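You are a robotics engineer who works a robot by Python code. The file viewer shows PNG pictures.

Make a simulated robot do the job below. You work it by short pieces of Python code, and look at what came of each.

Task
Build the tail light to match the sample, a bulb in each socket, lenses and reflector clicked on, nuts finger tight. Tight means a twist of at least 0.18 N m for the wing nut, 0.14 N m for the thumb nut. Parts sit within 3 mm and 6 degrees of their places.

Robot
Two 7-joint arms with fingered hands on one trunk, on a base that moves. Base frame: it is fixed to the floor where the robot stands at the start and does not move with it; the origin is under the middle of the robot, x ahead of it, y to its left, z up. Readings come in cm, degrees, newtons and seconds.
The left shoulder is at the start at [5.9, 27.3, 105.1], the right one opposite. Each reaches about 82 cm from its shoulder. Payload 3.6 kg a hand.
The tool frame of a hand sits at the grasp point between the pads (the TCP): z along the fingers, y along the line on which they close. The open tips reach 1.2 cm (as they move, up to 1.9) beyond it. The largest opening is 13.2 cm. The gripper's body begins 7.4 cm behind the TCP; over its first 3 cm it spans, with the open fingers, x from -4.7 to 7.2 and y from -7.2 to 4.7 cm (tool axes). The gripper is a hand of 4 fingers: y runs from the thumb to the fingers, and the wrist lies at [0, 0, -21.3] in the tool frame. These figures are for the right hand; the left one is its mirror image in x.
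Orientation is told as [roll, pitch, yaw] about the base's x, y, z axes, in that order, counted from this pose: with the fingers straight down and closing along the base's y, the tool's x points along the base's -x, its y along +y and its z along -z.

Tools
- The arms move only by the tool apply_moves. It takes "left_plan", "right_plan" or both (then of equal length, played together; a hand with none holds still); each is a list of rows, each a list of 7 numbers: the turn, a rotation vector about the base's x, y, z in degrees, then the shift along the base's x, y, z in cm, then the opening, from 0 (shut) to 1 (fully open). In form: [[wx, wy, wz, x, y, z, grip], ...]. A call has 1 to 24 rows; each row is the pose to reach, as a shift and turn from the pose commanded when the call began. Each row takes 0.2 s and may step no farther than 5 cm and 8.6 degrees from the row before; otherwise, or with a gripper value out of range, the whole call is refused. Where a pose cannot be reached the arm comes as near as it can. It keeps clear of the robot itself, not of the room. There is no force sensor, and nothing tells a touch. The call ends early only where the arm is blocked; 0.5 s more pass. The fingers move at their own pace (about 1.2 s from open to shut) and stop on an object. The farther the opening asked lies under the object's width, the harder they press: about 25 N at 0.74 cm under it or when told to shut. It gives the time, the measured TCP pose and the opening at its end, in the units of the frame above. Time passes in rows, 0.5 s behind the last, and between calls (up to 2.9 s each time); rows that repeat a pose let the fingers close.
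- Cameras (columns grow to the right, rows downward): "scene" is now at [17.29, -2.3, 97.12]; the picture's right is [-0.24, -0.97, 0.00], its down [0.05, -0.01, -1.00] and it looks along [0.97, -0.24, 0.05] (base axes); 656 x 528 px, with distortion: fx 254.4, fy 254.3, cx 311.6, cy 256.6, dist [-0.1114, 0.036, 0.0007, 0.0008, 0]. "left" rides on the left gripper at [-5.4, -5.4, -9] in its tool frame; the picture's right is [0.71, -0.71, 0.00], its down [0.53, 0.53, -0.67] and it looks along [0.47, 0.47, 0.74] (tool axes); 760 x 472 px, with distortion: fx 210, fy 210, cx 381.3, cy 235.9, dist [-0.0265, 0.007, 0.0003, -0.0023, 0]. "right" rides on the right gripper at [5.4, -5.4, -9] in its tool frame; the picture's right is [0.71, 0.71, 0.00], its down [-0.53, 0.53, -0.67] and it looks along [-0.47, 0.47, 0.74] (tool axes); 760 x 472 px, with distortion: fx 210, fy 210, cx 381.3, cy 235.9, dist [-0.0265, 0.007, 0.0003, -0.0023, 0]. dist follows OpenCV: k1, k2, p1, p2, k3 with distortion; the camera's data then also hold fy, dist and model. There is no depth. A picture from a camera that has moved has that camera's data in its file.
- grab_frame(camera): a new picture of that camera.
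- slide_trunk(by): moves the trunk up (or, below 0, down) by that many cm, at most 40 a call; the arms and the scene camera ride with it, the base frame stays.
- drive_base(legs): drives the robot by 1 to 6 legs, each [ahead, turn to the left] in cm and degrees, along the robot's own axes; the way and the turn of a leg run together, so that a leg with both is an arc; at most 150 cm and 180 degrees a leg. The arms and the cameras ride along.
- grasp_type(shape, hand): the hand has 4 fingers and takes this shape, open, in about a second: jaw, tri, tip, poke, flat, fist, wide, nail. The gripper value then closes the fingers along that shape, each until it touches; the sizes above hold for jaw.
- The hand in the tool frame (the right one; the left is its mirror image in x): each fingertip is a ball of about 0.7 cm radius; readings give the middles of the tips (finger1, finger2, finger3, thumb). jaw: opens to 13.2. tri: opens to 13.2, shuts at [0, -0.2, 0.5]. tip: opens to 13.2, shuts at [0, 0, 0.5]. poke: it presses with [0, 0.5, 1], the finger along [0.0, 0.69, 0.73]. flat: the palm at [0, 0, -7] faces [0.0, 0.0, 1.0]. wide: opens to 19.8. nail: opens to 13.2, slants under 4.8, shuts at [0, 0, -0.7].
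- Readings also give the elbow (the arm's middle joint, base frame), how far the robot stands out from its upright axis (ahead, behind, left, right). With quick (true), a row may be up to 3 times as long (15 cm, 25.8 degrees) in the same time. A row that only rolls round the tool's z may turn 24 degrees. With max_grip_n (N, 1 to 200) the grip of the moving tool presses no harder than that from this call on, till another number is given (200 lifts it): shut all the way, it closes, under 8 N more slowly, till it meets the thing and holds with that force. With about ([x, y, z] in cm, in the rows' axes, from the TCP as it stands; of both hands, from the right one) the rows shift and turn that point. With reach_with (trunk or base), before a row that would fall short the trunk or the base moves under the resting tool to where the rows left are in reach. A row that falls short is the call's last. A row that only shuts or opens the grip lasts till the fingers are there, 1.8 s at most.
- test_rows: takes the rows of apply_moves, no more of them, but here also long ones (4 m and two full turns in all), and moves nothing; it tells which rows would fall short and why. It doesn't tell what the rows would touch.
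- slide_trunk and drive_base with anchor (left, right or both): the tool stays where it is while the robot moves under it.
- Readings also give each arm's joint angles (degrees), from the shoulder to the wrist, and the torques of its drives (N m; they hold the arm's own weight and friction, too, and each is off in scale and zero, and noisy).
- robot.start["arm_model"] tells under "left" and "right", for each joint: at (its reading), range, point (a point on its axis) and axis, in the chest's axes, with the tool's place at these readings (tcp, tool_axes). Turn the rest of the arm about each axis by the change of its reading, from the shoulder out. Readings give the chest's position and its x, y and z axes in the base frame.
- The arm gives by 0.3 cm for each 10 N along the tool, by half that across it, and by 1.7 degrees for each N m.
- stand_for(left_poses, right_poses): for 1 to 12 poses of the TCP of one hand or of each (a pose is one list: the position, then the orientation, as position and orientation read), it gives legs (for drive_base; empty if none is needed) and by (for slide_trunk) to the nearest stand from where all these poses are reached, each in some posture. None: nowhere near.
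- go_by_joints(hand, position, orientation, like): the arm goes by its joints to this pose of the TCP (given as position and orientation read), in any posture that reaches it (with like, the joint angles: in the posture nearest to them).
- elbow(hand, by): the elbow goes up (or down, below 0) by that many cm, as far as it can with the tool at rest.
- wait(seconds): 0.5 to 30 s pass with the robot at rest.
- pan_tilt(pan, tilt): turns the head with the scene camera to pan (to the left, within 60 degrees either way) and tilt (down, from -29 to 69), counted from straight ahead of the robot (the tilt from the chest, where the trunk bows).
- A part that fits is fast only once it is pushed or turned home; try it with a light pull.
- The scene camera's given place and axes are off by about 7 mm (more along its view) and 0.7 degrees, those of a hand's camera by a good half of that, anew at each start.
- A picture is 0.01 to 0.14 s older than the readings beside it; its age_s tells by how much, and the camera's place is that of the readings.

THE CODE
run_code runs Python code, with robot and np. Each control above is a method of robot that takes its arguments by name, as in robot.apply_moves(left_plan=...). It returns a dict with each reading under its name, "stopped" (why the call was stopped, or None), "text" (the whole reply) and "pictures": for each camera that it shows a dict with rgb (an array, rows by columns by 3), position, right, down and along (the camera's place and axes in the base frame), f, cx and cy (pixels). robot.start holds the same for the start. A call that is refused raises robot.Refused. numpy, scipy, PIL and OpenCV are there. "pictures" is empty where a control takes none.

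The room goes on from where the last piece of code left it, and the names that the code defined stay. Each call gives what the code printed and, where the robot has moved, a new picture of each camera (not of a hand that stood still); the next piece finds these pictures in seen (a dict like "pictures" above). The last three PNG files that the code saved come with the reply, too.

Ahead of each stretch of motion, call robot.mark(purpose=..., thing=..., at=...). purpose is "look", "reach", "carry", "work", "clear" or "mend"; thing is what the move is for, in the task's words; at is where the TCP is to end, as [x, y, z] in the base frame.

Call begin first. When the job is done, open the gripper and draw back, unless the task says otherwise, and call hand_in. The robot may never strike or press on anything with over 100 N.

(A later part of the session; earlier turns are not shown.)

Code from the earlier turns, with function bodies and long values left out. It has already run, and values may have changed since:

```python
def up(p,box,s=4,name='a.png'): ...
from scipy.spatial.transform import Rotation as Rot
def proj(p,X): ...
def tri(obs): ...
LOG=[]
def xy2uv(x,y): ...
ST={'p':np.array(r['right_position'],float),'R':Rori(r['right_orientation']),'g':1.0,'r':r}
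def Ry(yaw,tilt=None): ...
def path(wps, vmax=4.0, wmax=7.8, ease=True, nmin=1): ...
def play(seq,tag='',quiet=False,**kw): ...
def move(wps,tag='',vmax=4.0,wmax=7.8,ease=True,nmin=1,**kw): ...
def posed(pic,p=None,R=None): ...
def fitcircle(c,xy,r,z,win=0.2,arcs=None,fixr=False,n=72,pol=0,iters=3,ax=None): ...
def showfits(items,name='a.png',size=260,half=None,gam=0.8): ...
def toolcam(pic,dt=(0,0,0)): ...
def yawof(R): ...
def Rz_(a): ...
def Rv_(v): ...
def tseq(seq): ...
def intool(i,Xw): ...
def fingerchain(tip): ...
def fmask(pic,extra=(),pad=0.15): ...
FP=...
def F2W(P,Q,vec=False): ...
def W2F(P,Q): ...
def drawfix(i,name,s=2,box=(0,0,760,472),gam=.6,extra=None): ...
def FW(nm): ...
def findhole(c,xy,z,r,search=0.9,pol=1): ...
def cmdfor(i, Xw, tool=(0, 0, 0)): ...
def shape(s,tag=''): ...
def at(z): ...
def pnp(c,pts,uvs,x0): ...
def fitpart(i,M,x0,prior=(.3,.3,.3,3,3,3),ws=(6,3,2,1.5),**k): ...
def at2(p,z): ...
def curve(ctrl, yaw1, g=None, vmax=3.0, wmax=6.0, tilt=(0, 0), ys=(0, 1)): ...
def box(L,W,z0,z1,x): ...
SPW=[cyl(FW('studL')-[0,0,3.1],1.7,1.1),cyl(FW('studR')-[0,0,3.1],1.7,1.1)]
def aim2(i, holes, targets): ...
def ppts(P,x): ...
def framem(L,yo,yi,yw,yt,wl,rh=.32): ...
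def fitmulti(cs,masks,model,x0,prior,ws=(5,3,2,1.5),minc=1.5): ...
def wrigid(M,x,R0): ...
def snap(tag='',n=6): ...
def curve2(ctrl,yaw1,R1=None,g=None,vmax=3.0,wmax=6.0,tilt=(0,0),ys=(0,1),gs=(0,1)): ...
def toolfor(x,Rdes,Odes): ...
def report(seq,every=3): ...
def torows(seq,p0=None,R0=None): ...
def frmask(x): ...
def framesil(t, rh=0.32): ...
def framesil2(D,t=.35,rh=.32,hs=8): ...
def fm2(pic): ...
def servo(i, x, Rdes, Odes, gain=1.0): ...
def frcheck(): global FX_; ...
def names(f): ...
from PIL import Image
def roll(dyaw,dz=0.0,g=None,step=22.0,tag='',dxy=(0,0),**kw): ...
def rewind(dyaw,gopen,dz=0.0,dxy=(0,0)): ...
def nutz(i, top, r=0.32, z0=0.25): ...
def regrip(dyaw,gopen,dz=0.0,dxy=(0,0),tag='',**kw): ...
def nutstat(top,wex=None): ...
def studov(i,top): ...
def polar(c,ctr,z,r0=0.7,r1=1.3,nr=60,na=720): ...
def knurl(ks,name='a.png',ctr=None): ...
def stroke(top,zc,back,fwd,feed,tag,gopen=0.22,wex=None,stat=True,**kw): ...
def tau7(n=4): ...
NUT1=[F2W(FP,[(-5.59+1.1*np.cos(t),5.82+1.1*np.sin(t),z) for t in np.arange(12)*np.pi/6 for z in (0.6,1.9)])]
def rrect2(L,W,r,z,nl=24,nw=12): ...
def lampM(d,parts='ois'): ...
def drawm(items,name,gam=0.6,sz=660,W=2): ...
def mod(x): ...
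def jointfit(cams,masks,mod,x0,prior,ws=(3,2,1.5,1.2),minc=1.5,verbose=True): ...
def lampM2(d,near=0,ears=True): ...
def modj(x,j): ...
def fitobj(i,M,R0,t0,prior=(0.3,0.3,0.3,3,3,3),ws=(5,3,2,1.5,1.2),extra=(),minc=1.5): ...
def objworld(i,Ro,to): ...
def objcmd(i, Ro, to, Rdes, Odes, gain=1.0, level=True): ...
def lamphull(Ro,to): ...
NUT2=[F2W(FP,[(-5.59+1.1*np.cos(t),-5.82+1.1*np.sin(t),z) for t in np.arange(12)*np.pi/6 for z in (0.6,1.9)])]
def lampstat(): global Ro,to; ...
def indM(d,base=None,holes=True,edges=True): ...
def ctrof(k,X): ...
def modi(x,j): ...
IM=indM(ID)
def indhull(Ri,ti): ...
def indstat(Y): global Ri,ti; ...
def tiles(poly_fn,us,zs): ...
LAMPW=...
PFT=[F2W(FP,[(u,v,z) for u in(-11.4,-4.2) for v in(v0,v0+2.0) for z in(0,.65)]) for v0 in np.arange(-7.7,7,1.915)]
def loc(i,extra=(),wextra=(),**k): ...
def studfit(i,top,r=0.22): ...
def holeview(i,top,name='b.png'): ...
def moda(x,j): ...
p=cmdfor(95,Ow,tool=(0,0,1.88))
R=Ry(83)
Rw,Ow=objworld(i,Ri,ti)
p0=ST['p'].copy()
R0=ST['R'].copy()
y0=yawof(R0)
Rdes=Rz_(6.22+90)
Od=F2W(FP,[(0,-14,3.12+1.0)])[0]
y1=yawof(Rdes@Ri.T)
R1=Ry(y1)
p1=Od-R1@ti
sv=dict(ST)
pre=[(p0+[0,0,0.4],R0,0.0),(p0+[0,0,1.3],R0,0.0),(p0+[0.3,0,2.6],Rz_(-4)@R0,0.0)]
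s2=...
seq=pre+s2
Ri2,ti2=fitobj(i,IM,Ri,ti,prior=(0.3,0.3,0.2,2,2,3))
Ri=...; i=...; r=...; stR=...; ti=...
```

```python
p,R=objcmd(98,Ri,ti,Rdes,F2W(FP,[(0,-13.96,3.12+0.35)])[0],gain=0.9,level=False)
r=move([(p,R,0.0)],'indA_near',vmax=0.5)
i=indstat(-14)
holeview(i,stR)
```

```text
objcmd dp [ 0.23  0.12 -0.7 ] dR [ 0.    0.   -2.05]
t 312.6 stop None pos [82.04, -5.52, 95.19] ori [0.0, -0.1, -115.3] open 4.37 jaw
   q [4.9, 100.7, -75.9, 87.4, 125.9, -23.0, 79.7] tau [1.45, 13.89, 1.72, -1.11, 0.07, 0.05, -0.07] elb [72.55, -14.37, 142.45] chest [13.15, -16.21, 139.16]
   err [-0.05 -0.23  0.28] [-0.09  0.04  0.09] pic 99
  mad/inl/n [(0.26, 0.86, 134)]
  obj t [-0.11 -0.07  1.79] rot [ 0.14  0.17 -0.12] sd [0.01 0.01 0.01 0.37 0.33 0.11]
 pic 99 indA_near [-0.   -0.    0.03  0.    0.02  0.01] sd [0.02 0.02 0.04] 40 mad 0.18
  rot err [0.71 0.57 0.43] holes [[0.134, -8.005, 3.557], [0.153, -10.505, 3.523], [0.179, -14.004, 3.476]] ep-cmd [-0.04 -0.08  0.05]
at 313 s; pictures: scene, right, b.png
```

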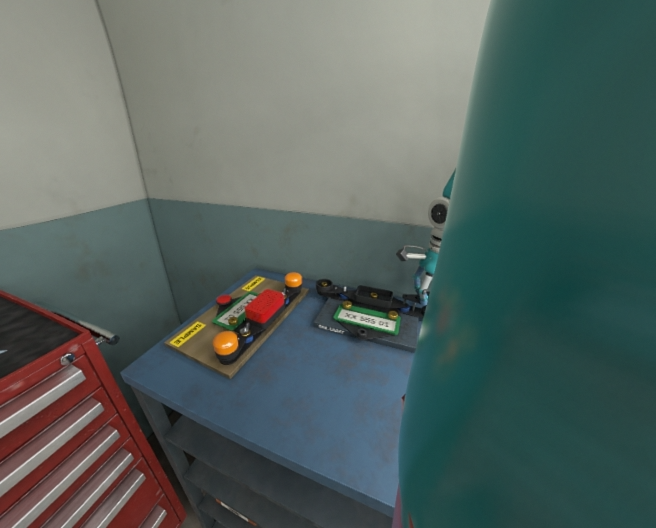

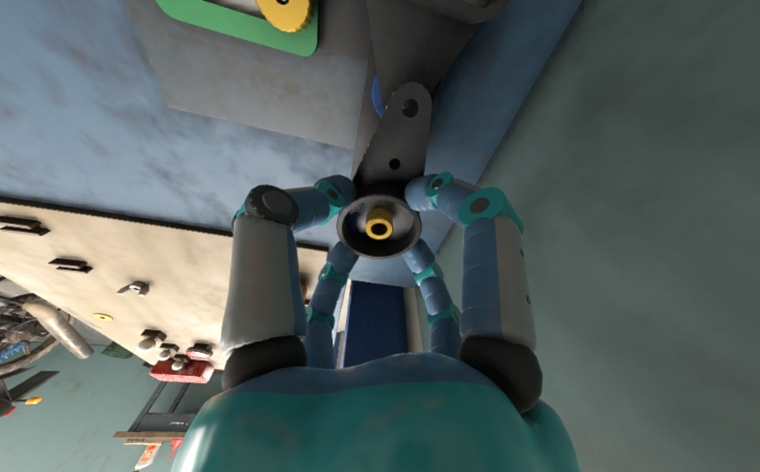

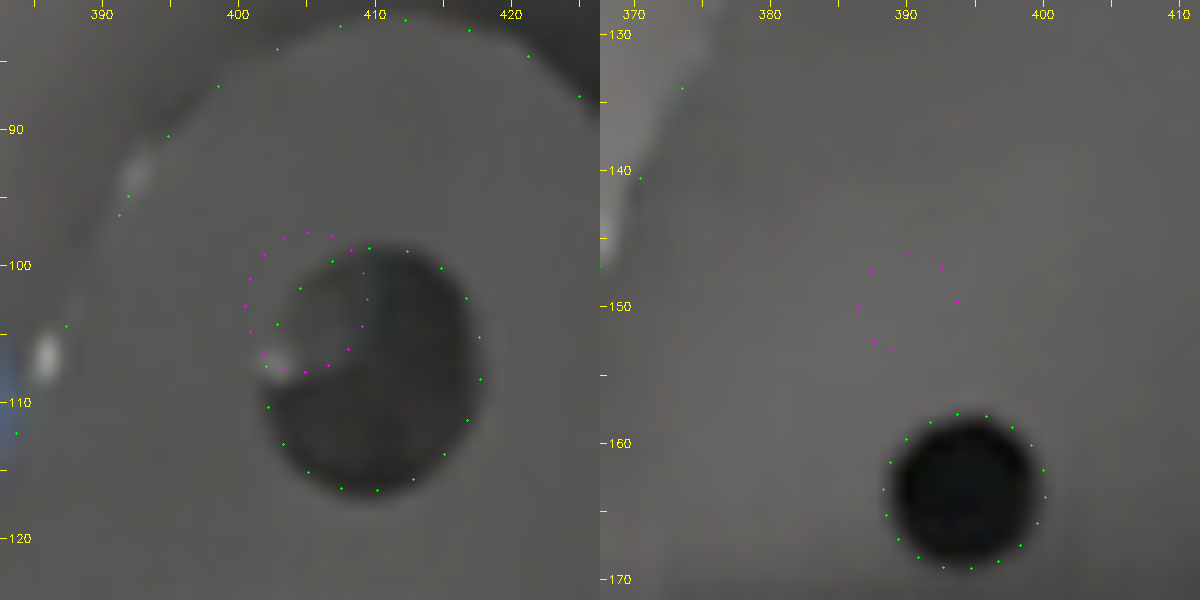

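```python
def holeoff(i,Y):
    Rw,Ow=objworld(i,Ri,ti);H=W2F(FP,np.array([[6,0,0],[3.5,0,0]])@Rw.T+Ow)
    return H[0]-[0,Y*8/14,0],H[1]-[0,Y*10.5/14,0]
p=ST['p']+F2W(FP,[(-0.12,0.02,-0.25)],vec=True)[0];R=Rz_(-0.3)@ST['R']
r=play([(p+[0,0,0.1],R,0.0),(p,R,0.0)],'indA_near2')
i=indstat(-14);a,b=holeoff(i,-14)
if np.hypot(*a[:2])<0.085:
    p=ST['p']+F2W(FP,[(-0.5*a[0],-0.5*a[1],0)],vec=True)[0]
    r=play([(p+[0,0,dz],R,0.0) for dz in (-0.2,-0.45,-0.75)],'indA_in')
    i=indstat(-14)
holeview(i,stR)
```

```text
t 313.5 stop None pos [81.88, -5.46, 94.89] ori [0.0, 0.1, -115.7] open 4.36 jaw
   q [5.3, 100.2, -76.2, 87.2, 125.0, -23.0, 81.0] tau [1.95, 14.73, 1.9, -1.27, 0.01, -0.03, -0.01] elb [72.72, -14.61, 142.04] chest [13.16, -16.22, 139.16]
   err [-0.09 -0.17  0.23] [ 0.09 -0.04 -0.01] pic 100
  mad/inl/n [(0.25, 0.82, 136)]
  obj t [-0.1  -0.06  1.81] rot [-0.51  0.51  0.02] sd [0.01 0.01 0.01 0.36 0.33 0.1 ]
 pic 100 indA_near2 [-0.05  0.03 -0.02  0.02  0.   -0.07] sd [0.01 0.02 0.03] 45 mad 0.15
  rot err [ 1.06 -0.17 -0.01] holes [[0.051, -7.89, 3.219], [0.051, -10.39, 3.174], [0.05, -13.889, 3.111]] ep-cmd [-0.07  0.   -0.05]
at 313 s; pictures: scene, right, b.png
```

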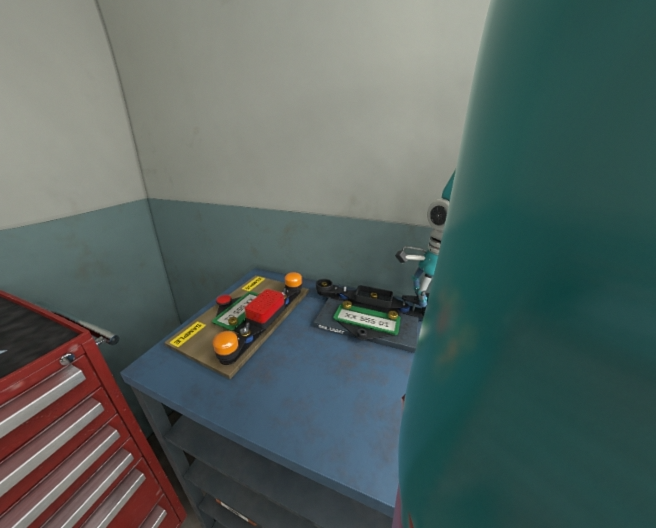

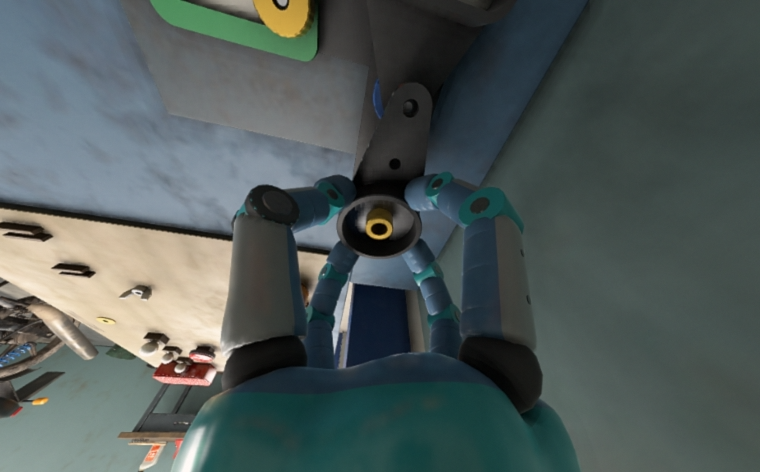

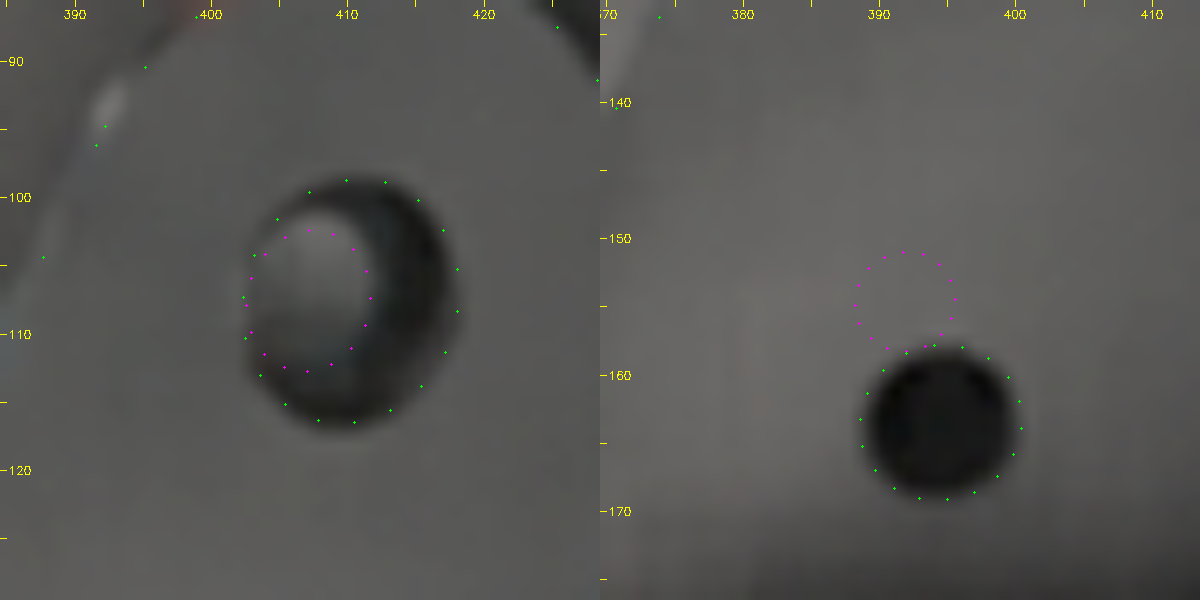

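```python
p=ST['p']+F2W(FP,[(-0.04,-0.05,0)],vec=True)[0];R=ST['R']
r=play([(p+[0,0,dz],R,0.0) for dz in (-0.08,-0.25,-0.5,-0.75)],'indA_in')
i=indstat(-14);a,b=holeoff(i,-14);holeview(i,stR,'a.png')
if a[2]<2.8 and np.hypot(b[0],b[1]-0.045)<0.09:
    Rw,Ow=objworld(i,Ri,ti);zc=W2F(FP,Ow[None])[0][2]
    p=ST['p']+F2W(FP,[(-0.5*b[0],-0.5*(b[1]-0.045),0)],vec=True)[0];D=zc-1.38
    r=play([(p+[0,0,-D*f],R,0.0) for f in (0.18,0.4,0.65,0.87,1.0)],'indA_seat')
    i=indstat(-14);holeview(i,stR);print(r['right_fingertips'])
```

```text
t 314.8 stop None pos [81.8, -5.44, 94.14] ori [0.0, 0.0, -115.7] open 4.34 jaw
   q [10.3, 99.3, -82.5, 86.4, 127.0, -21.9, 79.5] tau [2.02, 14.65, 1.62, -0.98, -0.08, 0.06, 0.02] elb [72.32, -14.09, 141.61] chest [13.2, -16.27, 139.1]
   err [-0.14 -0.1   0.23] [-0.   -0.   -0.01] pic 101
  mad/inl/n [(0.3, 0.78, 134)]
  obj t [-0.08 -0.08  1.8 ] rot [ 0.46  0.41 -0.31] sd [0.01 0.01 0.01 0.31 0.33 0.12]
 pic 101 indA_in [-0.04  0.02 -0.04  0.01 -0.03 -0.06] sd [0.01 0.02 0.03] 45 mad 0.29
  rot err [1.58 0.06 0.3 ] holes [[-0.016, -7.884, 2.569], [-0.002, -10.383, 2.5], [0.016, -13.881, 2.404]] ep-cmd [-0.07  0.03 -0.01]
t 316.3 stop None pos [81.9, -5.32, 93.14] ori [0.0, 0.1, -115.7] open 4.38 jaw
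   q [10.1, 97.7, -82.5, 84.8, 126.9, -21.6, 79.4] tau [2.5, 13.87, 1.49, -1.42, -0.04, -0.04, 0.0] elb [72.86, -14.23, 140.56] chest [13.21, -16.28, 139.1]
   err [-0.04  0.06  0.25] [ 0.09 -0.04 -0.01] pic 102
  mad/inl/n [(0.27, 0.79, 134)]
  obj t [-0.1  -0.06  1.8 ] rot [-0.3  -0.42  0.27] sd [0.01 0.01 0.01 0.44 0.42 0.1 ]
 pic 102 indA_seat [-0.07 -0.03  0.04  0.01 -0.02 -0.06] sd [0.01 0.02 0.03] 42 mad 0.26
  rot err [ 1.11 -0.04  0.04] holes [[0.021, -7.929, 1.544], [0.023, -10.429, 1.496], [0.025, -13.928, 1.429]] ep-cmd [-0.06  0.05  0.04]
[[2.7, 0.07, 0.37], [0.02, 2.78, 0.52], [-3.0, 0.02, 0.44], [0.0, -2.87, 0.5]]
at 316 s; pictures: scene, right, a.png, b.png
```

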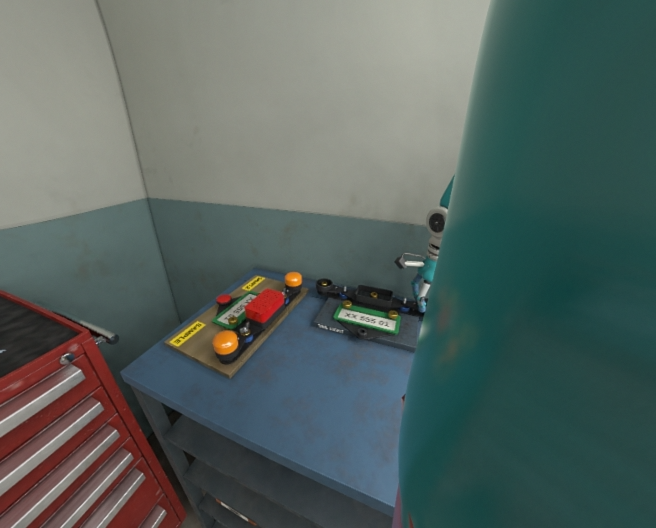

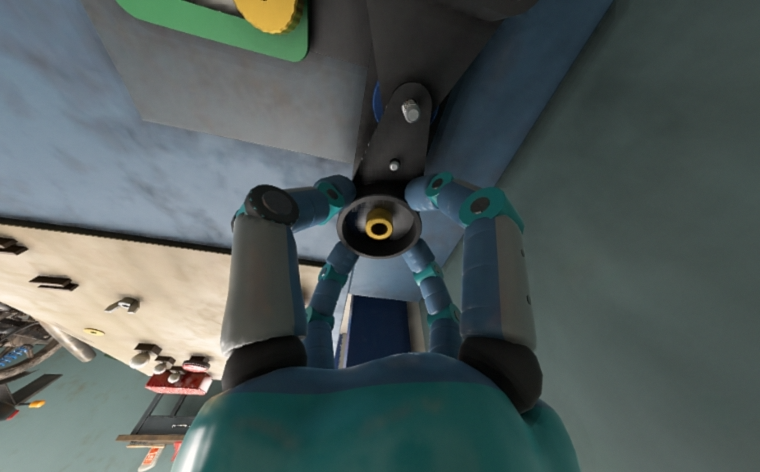

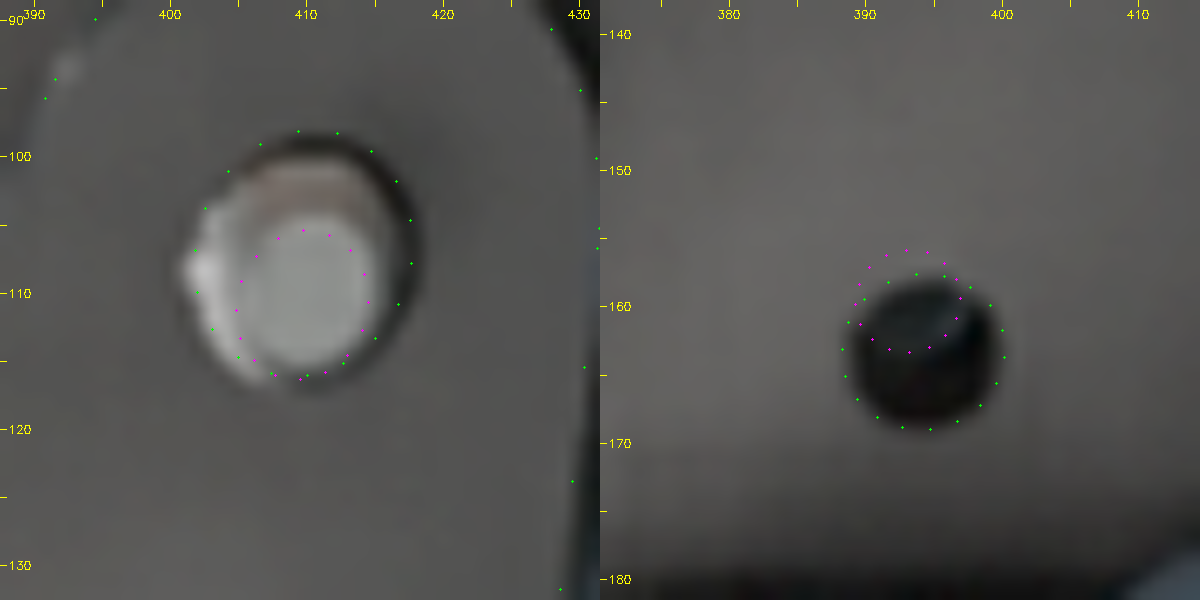

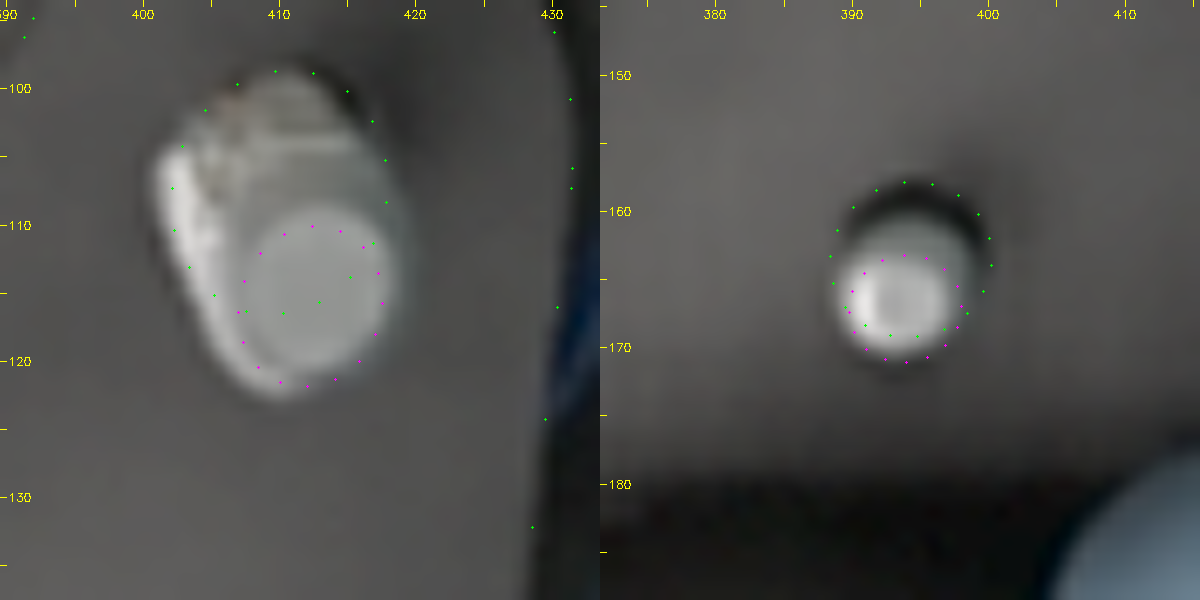

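```python
for k in (22,23,24,26,29,35,37,44,45): print(k,LOG[k]['tag'],LOG[k]['r']['right_opening'],LOG[k]['r']['right_fingertips'])
p0=ST['p'].copy();R0=ST['R'].copy();y0=yawof(R0)
pre=[(p0+[0,0,0.0],R0,0.44),(p0+[0,0,0.3],R0,0.44),(p0+[0,0,1.2],R0,0.44),(p0+[-0.2,0,2.6],R0,0.44)]
sv=dict(ST);ST.update(p=pre[-1][0].copy(),g=0.44)
pt=np.array([49.82,-40.93,95.0])
s2=curve2([p0+np.array([-3,-1,6]),np.array([63,-14,98]),np.array([56,-36,98]),pt+np.array([0,0,1.5]),pt],60-y0,R1=Ry(60),g=0.9,vmax=4.0,wmax=8.2,ys=(0.0,0.98),gs=(0.4,1.0))
ST.update(sv);report(pre+s2,3);print(len(s2))
```

```text
22 nail_open 12.87 [[9.23, 0.0, -0.67], [0.08, 7.11, 0.62], [-9.2, 0.04, -0.64], [0.0, -7.18, 0.6]]
23 plate_hover 8.37 [[9.67, 0.0, -0.99], [0.03, 4.62, 0.53], [-9.4, 0.01, -0.69], [0.02, -4.75, 0.53]]
24 plate_down 6.89 [[9.26, 0.02, -0.66], [-0.03, 4.14, 0.37], [-9.25, 0.0, -0.65], [0.01, -4.13, 0.46]]
26 plate_pinch 5.66 [[9.22, -0.02, -0.6], [-0.04, 3.23, -0.53], [-9.25, 0.0, -0.65], [-0.05, -3.29, -0.38]]
29 plate_pinch3 5.48 [[8.61, -0.03, -0.19], [-0.04, 3.12, -0.35], [-8.45, -0.02, 0.04], [-0.05, -3.43, -0.27]]
35 plate_pinch5 5.67 [[8.49, -0.03, -0.14], [0.0, 3.34, -0.14], [-8.6, 0.01, -0.07], [0.05, -3.16, -0.35]]
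37 plate_over 5.53 [[8.56, 0.03, -0.22], [0.01, 3.36, -0.32], [-8.81, 0.0, -0.32], [0.02, -3.32, -0.26]]
44 frame_pinch 2.22 [[9.59, 0.06, -1.02], [-0.07, 1.52, -0.64], [-9.61, -0.05, -0.99], [-0.02, -1.67, -0.64]]
45 frame_lift1 1.52 [[8.76, -0.08, -0.17], [0.06, 1.31, -0.73], [-8.75, 0.08, -0.21], [-0.02, -1.44, -0.74]]
rows 27 test True maxstep [ 3.  4.  4.  5. 35.  6. 26.] wall [42.7 48.4] ikerr 0.01
[[  10.   97.  -83.   84.  127.  -22.   79.    0.   73.  -14.  140.]
 [  11.  101.  -82.   89.  126.  -22.   80.    0.   73.  -14.  143.]
 [   9.  106.  -83.   99.  117.  -18.   71.    0.   72.  -15.  145.]
 [   5.  111.  -86.  114.   73.   -9.   90.    0.   72.  -16.  148.]
 [   2.  111.  -96.  126.  -12.  -16.  147.    0.   72.  -16.  148.]
 [  -7.  105. -103.  132.  -38.  -33.  140.    0.   72.  -17.  144.]
 [ -15.   93. -111.  131.  -50.  -49.  120.    0.   72.  -20.  139.]
 [ -20.   82. -116.  126.  -54.  -59.   97.    0.   71.  -23.  134.]
 [ -21.   75. -120.  122.  -55.  -65.   75.    0.   70.  -25.  131.]
 [ -19.   73. -121.  120.  -54.  -66.   64.    0.   70.  -25.  129.]]
23
at 316 s; pictures: scene
```

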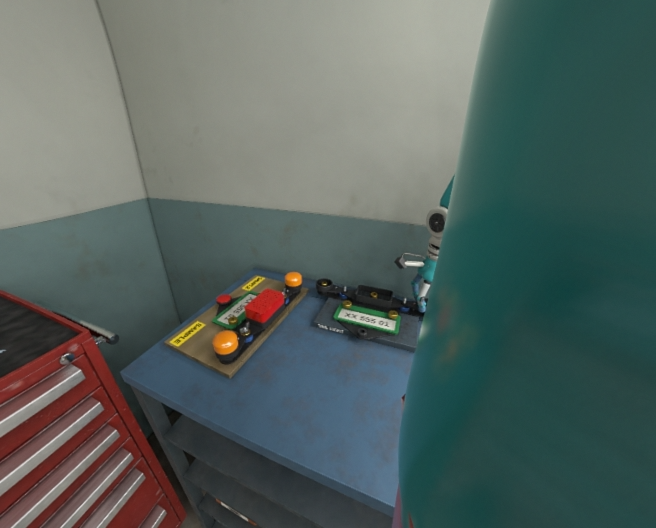

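```python
ST.update(p=pre[-1][0].copy(),g=0.44)
pt=np.array([49.82,-40.93,94.5])
for c2 in ([58,-8,97],):
    s2=curve2([p0+np.array([-6,0,5]),np.array(c2),np.array([54,-34,97]),pt+np.array([0,0,1.5]),pt],58-y0,R1=Ry(58),g=0.95,vmax=4.0,wmax=8.2,ys=(0.0,0.98),gs=(0.4,1.0))
ST.update(sv);report(pre+s2,4);print(len(s2))
assert tseq(pre+s2)
robot.mark(purpose='clear',thing='second indicator',at=[float(v) for v in pre[-1][0]])
r=play(pre,'indA_rel')
i=len(LOG)-1
Ri=LOG[i]['eR'].T@Rdes;ti=intool(i,F2W(FP,[(0,-14,1.38)])[0])
i=indstat(-14)
Rw,Ow=objworld(i,Ri,ti)
drawm([(i,(390,150),110,[IM[0]@Rw.T+Ow])],'a.png',W=1,sz=700)
```

```text
rows 27 test True maxstep [ 4.  3.  2.  5. 20.  5. 11.] wall [42.7 48.4] ikerr 0.01
[[  10.   97.  -83.   84.  127.  -22.   79.    0.   73.  -14.  140.]
 [  11.  102.  -83.   91.  124.  -21.   80.    0.   73.  -14.  143.]
 [  11.  108.  -86.  112.   77.  -15.   97.    0.   72.  -15.  146.]
 [  -1.  108.  -87.  130.    5.  -23.  133.    0.   72.  -16.  146.]
 [ -15.   99.  -96.  136.  -31.  -41.  124.    0.   73.  -19.  141.]
 [ -25.   85. -105.  129.  -49.  -55.  101.    0.   72.  -23.  136.]
 [ -27.   76. -111.  121.  -55.  -61.   74.    0.   70.  -26.  132.]
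 [ -25.   74. -113.  119.  -54.  -62.   63.    0.   70.  -26.  131.]]
23
t 318.3 stop None pos [81.59, -5.36, 95.8] ori [0.0, 0.1, -115.6] open 5.78 jaw
   q [10.2, 102.3, -82.0, 89.4, 126.6, -22.1, 80.3] tau [2.21, 13.55, 1.89, -1.67, 0.12, -0.12, -0.09] elb [72.64, -14.3, 143.02] chest [13.17, -16.29, 139.1]
   err [-0.15  0.02  0.31] [ 0.09 -0.04  0.09] pic 103
  mad/inl/n [(0.19, 0.86, 178)]
  obj t [0.   0.11 4.56] rot [0.34 0.24 0.07] sd [0.01 0.01 0.01 0.28 0.24 0.09]
 pic 103 indA_rel [-0.04  0.02  0.07  0.01  0.03 -0.02] sd [0.02 0.02 0.03] 45 mad 0.11
  rot err [ 0.38  0.23 -0.09] holes [[0.029, -7.918, 1.362], [0.025, -10.417, 1.345], [0.02, -13.917, 1.321]] ep-cmd [-0.07  0.04  0.09]
at 318 s; pictures: scene, right, a.png
```

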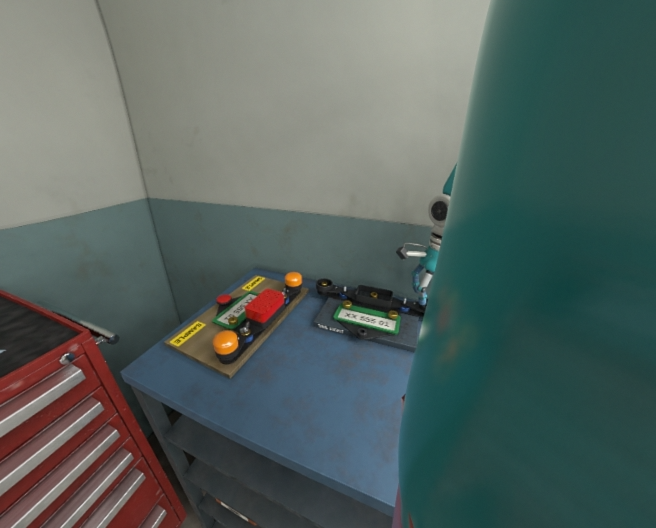

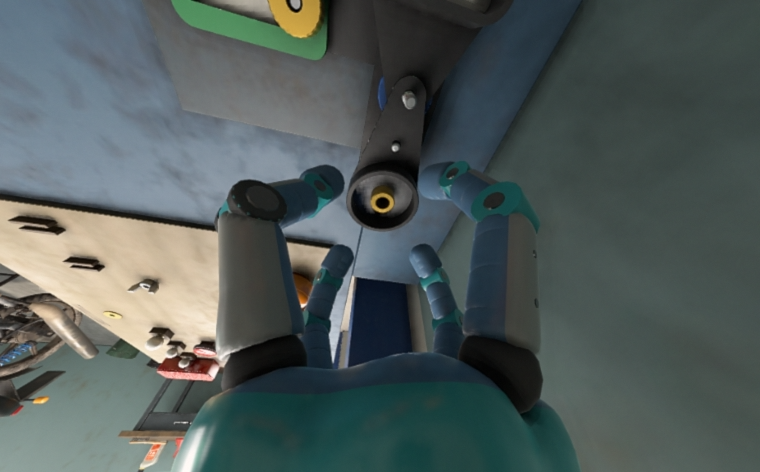

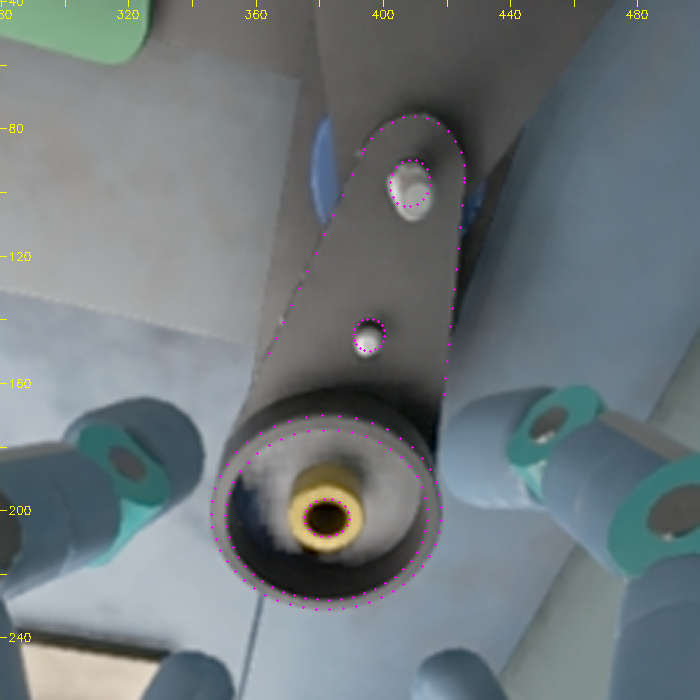

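```python
robot.mark(purpose='reach',thing='first washer',at=[49.82,-40.93,88.5])
r=play(s2,'',quiet=True)
r=shape('nail','w1_shape')
print(ST['g'],ST['r']['right_fingertips'])
i=len(LOG)-1;print(i,LOG[i]['tag'])
c=posed(LOG[i]);f=findhole(c,(49.82,-40.93),88.6,0.32,0.8,pol=1);print(f['c'],f['r'])
g=fitcircle(c,f['c'][:2],1.1,88.6,win=0.2);print(g['c'],g['r'])
showfits([(c,[f,g])],'a.png',size=500)
```

```text
t 324.3 stop None pos [49.69, -41.15, 94.66] ori [-0.2, 0.1, 58.0] open 13.2 nail
   q [-26.6, 74.6, -111.8, 119.6, -54.7, -62.0, 62.7] tau [-6.39, 8.76, -3.94, 2.47, 0.05, -0.06, -0.03] elb [69.86, -26.62, 130.97] chest [13.26, -16.25, 139.3]
[[9.31, 0.08, -0.68], [0.01, 7.37, 0.51], [-9.34, -0.01, -0.62], [0.02, -7.26, 0.41]] pic 104
1.0 [[9.31, 0.08, -0.68], [0.01, 7.37, 0.51], [-9.34, -0.01, -0.62], [0.02, -7.26, 0.41]]
104 w1_shape
[ 49.74 -40.96  88.6 ] 0.3488180554649321
[ 49.75 -40.99  88.6 ] 1.1144632033275514
at 324 s; pictures: scene, right, a.png
```

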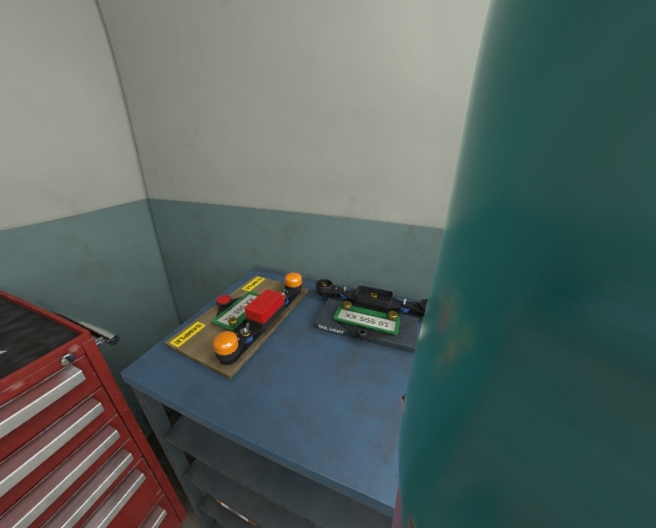

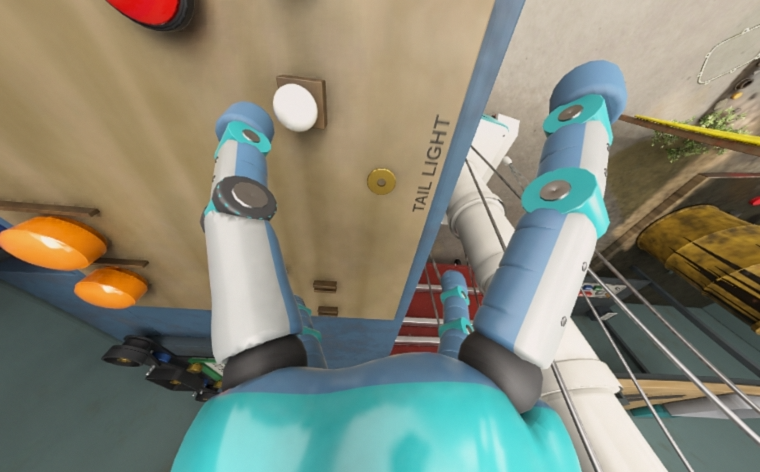

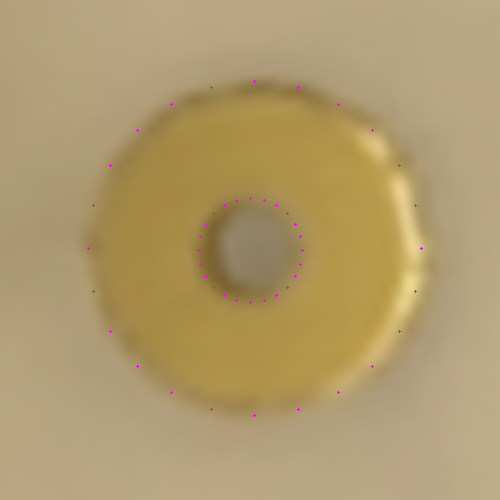

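```python
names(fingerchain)
for tip in LOG[44]['r']['right_fingertips']: print(np.round(fingerchain(tip),2).tolist())
print(np.round(fingerchain([0,-2.2,-0.7]),2))
def sphfit(ks,X0,r0,arcs=None):
    cams=[posed(LOG[k]) for k in ks];ms=[fmask(LOG[k]) for k in ks]
    def md(x,j):
        X=x[:3];d=X-cams[j]['position'];L=np.linalg.norm(d);d/=L
        u=np.cross(d,[0,0,1.]);u/=np.linalg.norm(u);v=np.cross(u,d)   # v: up
        a=np.radians(np.arange(-30,211,10));rr=x[3]*np.sqrt(1-(x[3]/L)**2);cc=X-d*x[3]**2/L
        return cc+rr*(np.outer(np.cos(a),u)+np.outer(np.sin(a),v)),-np.outer(np.sin(a),u)+np.outer(np.cos(a),v)
    x,sd=jointfit(cams,ms,md,np.r_[X0,r0],[0.5,0.5,0.7,0.2],ws=(8,5,3,2))
    drawm([(k,proj(cams[j],x[:3]).ravel(),45,[md(x,j)[0]]) for j,k in enumerate(ks)],'a.png',W=3,sz=440,gam=0.9)
    return x
for k in range(len(LOG)):
    c=posed(LOG[k]);X=np.array([55.4,-45.4,91.2]);d=X-c['position']
    if d@c['along']<1: continue
    uv=proj(c,X).ravel()
    if 20<uv[0]<740 and 20<uv[1]<440 and np.linalg.norm(d)<24 and not fmask(LOG[k])[int(uv[1]),int(uv[0])]: print(k,LOG[k]['tag'],uv.round(),np.linalg.norm(d).round(1),round(np.degrees(np.arctan2(-d[2],np.hypot(d[0],d[1])))))
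Image.fromarray(LOG[44]['rgb'].astype(np.uint8)).resize((1140,708)).save('b.png')
```

```text
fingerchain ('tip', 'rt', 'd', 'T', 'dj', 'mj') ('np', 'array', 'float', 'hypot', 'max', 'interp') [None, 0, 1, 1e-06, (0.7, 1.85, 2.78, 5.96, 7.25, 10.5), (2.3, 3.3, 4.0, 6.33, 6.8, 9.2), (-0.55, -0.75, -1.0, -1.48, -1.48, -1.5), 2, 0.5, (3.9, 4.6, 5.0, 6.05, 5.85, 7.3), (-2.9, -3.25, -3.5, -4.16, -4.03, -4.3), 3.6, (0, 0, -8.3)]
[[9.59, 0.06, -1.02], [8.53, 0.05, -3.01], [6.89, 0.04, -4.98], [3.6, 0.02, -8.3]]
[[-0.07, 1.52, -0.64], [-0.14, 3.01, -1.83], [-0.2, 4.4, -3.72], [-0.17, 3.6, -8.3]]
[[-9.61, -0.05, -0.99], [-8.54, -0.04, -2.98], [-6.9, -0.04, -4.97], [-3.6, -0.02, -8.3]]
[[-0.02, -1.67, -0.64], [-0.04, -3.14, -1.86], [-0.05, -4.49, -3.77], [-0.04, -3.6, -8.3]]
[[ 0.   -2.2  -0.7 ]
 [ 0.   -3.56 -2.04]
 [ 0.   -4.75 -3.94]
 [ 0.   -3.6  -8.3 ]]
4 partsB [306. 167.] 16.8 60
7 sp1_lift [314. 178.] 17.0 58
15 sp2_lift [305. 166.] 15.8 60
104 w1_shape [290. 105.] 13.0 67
at 324 s; pictures: b.png
```

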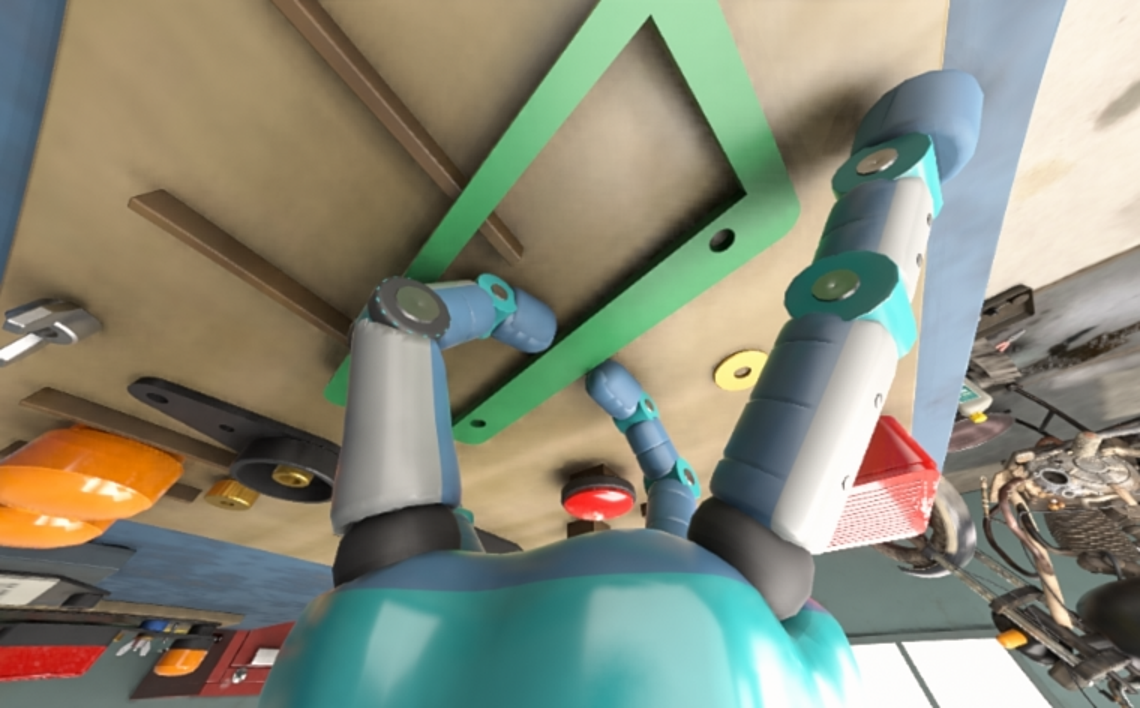

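```python
BIG=sphfit([4,7,15,104],[55.4,-45.4,91.2],1.15);print(BIG)
print(np.hypot(BIG[0]-49.74,BIG[1]+40.97),np.degrees(np.arctan2(BIG[1]+40.97,BIG[0]-49.74)))
print(LOG[43]['cp0'],LOG[44]['cp0'],LOG[43]['r']['right_position'],LOG[43]['r']['right_fingertips'],LOG[43]['tag'])
```

```text
mad/inl/n [(0.6, 0.43, 7), (1.87, 0.33, 3), (0.05, 1.0, 25), (1.43, 0.12, 8)]
[ 55.54 -45.55  91.29   1.04]
7.391512156980971 -38.2722033780131
[ 71.43 -52.33  88.36] [ 71.43 -52.33  88.36] [71.31, -52.54, 88.82] [[9.59, 0.06, -1.02], [-0.05, 2.36, -0.75], [-9.61, -0.05, -0.99], [0.03, -2.31, -0.65]] frame_down
at 324 s; pictures: a.png
```

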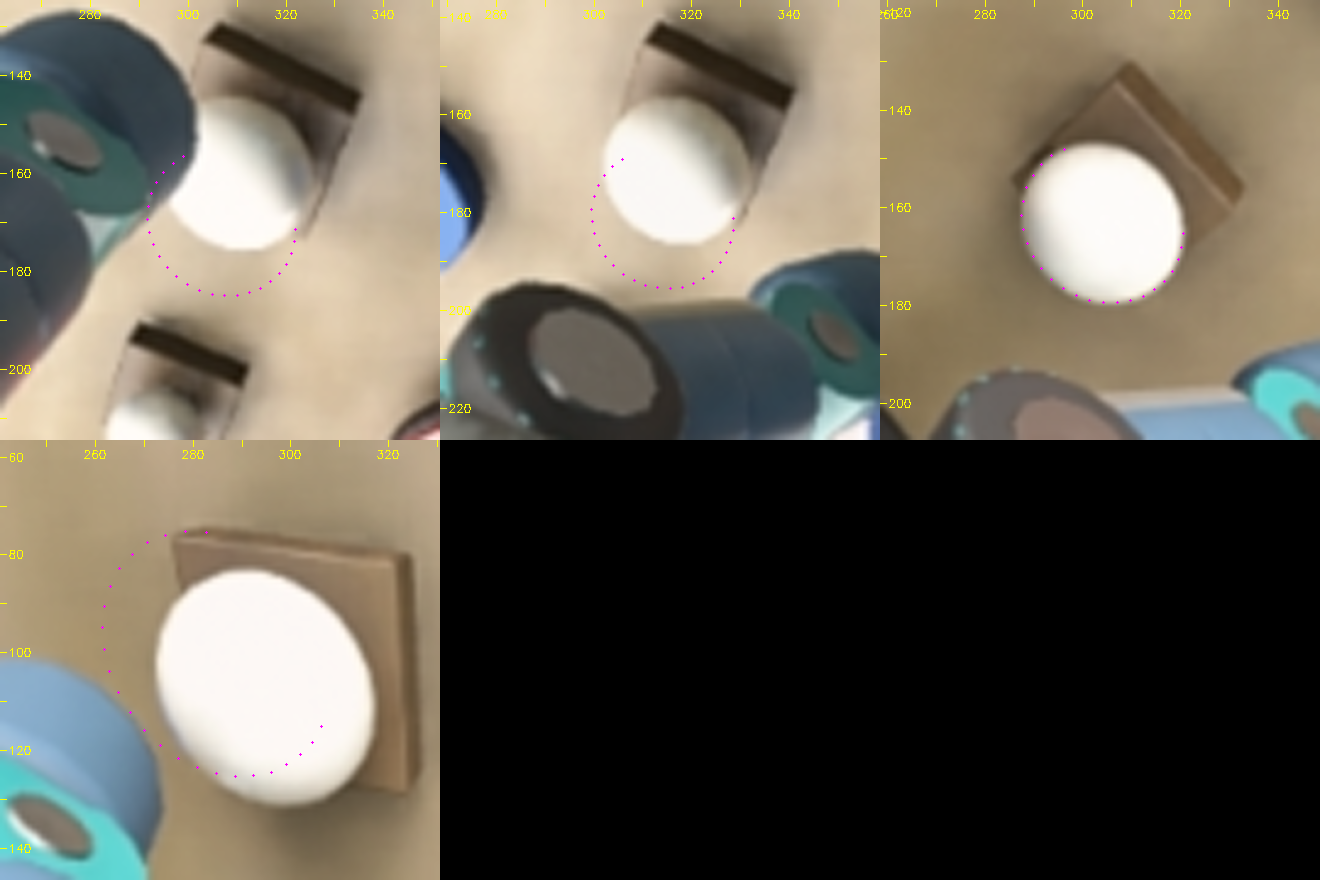

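```python
o=tri([(posed(LOG[k]),uv) for k,uv in ((4,(311,160)),(7,(317,171.5)),(15,(304.3,163)),(104,(295,107)))]);print(o)
X=np.array(o[0] if isinstance(o,tuple) else o)
BIG=sphfit([4,7,15,104],X,1.1);print(BIG)
print(np.hypot(BIG[0]-49.74,BIG[1]+40.97),np.degrees(np.arctan2(BIG[1]+40.97,BIG[0]-49.74)))
```

```text
(array([ 55.41, -45.15,  90.43]), [array([-0.5,  0.1]), array([ 0.4, -0.2]), array([ 0.6, -0.2]), array([-0.5,  0.7])])
  mad/inl/n [(0.17, 0.79, 14), (0.19, 0.93, 14), (0.04, 1.0, 25), (0.95, 0.28, 25)]
[ 55.4  -45.12  90.5    1.09]
7.0178942494459235 -36.29267326314031
at 324 s; pictures: a.png
```

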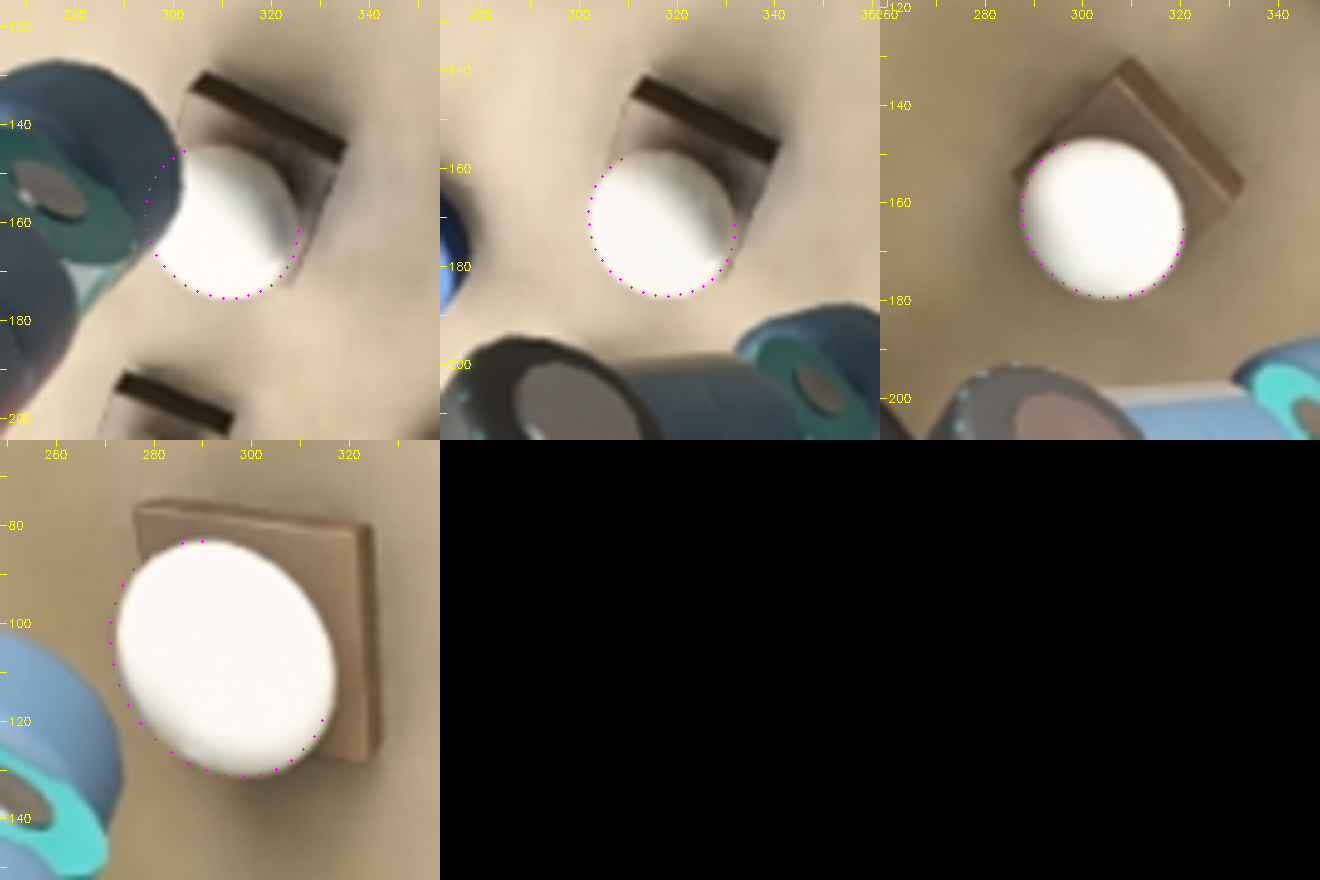

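```python
p=cmdfor(104,[49.74,-40.97,88.6+0.5]);print(p)
R=Ry(75);p0=ST['p'].copy()
seq=[(np.r_[p[:2],94.3],Ry(62),0.8),(np.r_[p[:2],94.0],Ry(66),0.6),(np.r_[p[:2],93.5],Ry(70),0.42),(np.r_[p[:2],92.8],Ry(73),0.26),(np.r_[p[:2],91.8],R,0.25),(np.r_[p[:2],90.6],R,0.25),(np.r_[p[:2],89.6],R,0.25),(p,R,0.25)]
assert tseq(seq)
r=play(seq,'w1_low',max_grip_n=5)
i=len(LOG)-1;print(r['right_fingertips'])
def washer(i,z,xy=(0,0)):
    c=toolcam(LOG[i]);f=findhole(c,xy,z,0.33,0.6,pol=1);g=fitcircle(c,f['c'][:2],1.1,z,win=0.15,arcs=[(150,235),(305,360),(0,55)])
    print('  washer hole',f['c'],round(f['r'],3),'rim',g['c'],round(g['r'],3));return f,g
zt=intool(i,[49.74,-40.97,88.6]);print(zt)
f,g=washer(i,zt[2])
up(LOG[i],(290,160,470,300),6,'a.png')
```

```text
[ 49.81 -40.91  89.14]
t 326.4 stop None pos [49.76, -40.99, 89.29] ori [0.0, 0.1, 74.9] open 3.49 nail
   q [-21.7, 67.5, -112.5, 110.6, -49.8, -59.3, 48.5] tau [-5.76, 8.87, -3.65, 2.92, 0.12, 0.0, -0.09] elb [68.4, -25.71, 126.96] chest [13.26, -16.26, 139.31]
   err [-0.05 -0.08  0.15] [-0.1   0.03 -0.1 ] pic 105
[[9.58, 0.09, -0.89], [-0.02, 2.3, -0.71], [-9.21, 0.01, -0.59], [-0.02, -2.85, -0.53]]
[0.08 0.02 0.52]
  washer hole [ 0.09 -0.04  0.52] 0.339 rim [ 0.11 -0.07  0.52] 1.112
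at 326 s; pictures: scene, right, a.png
```

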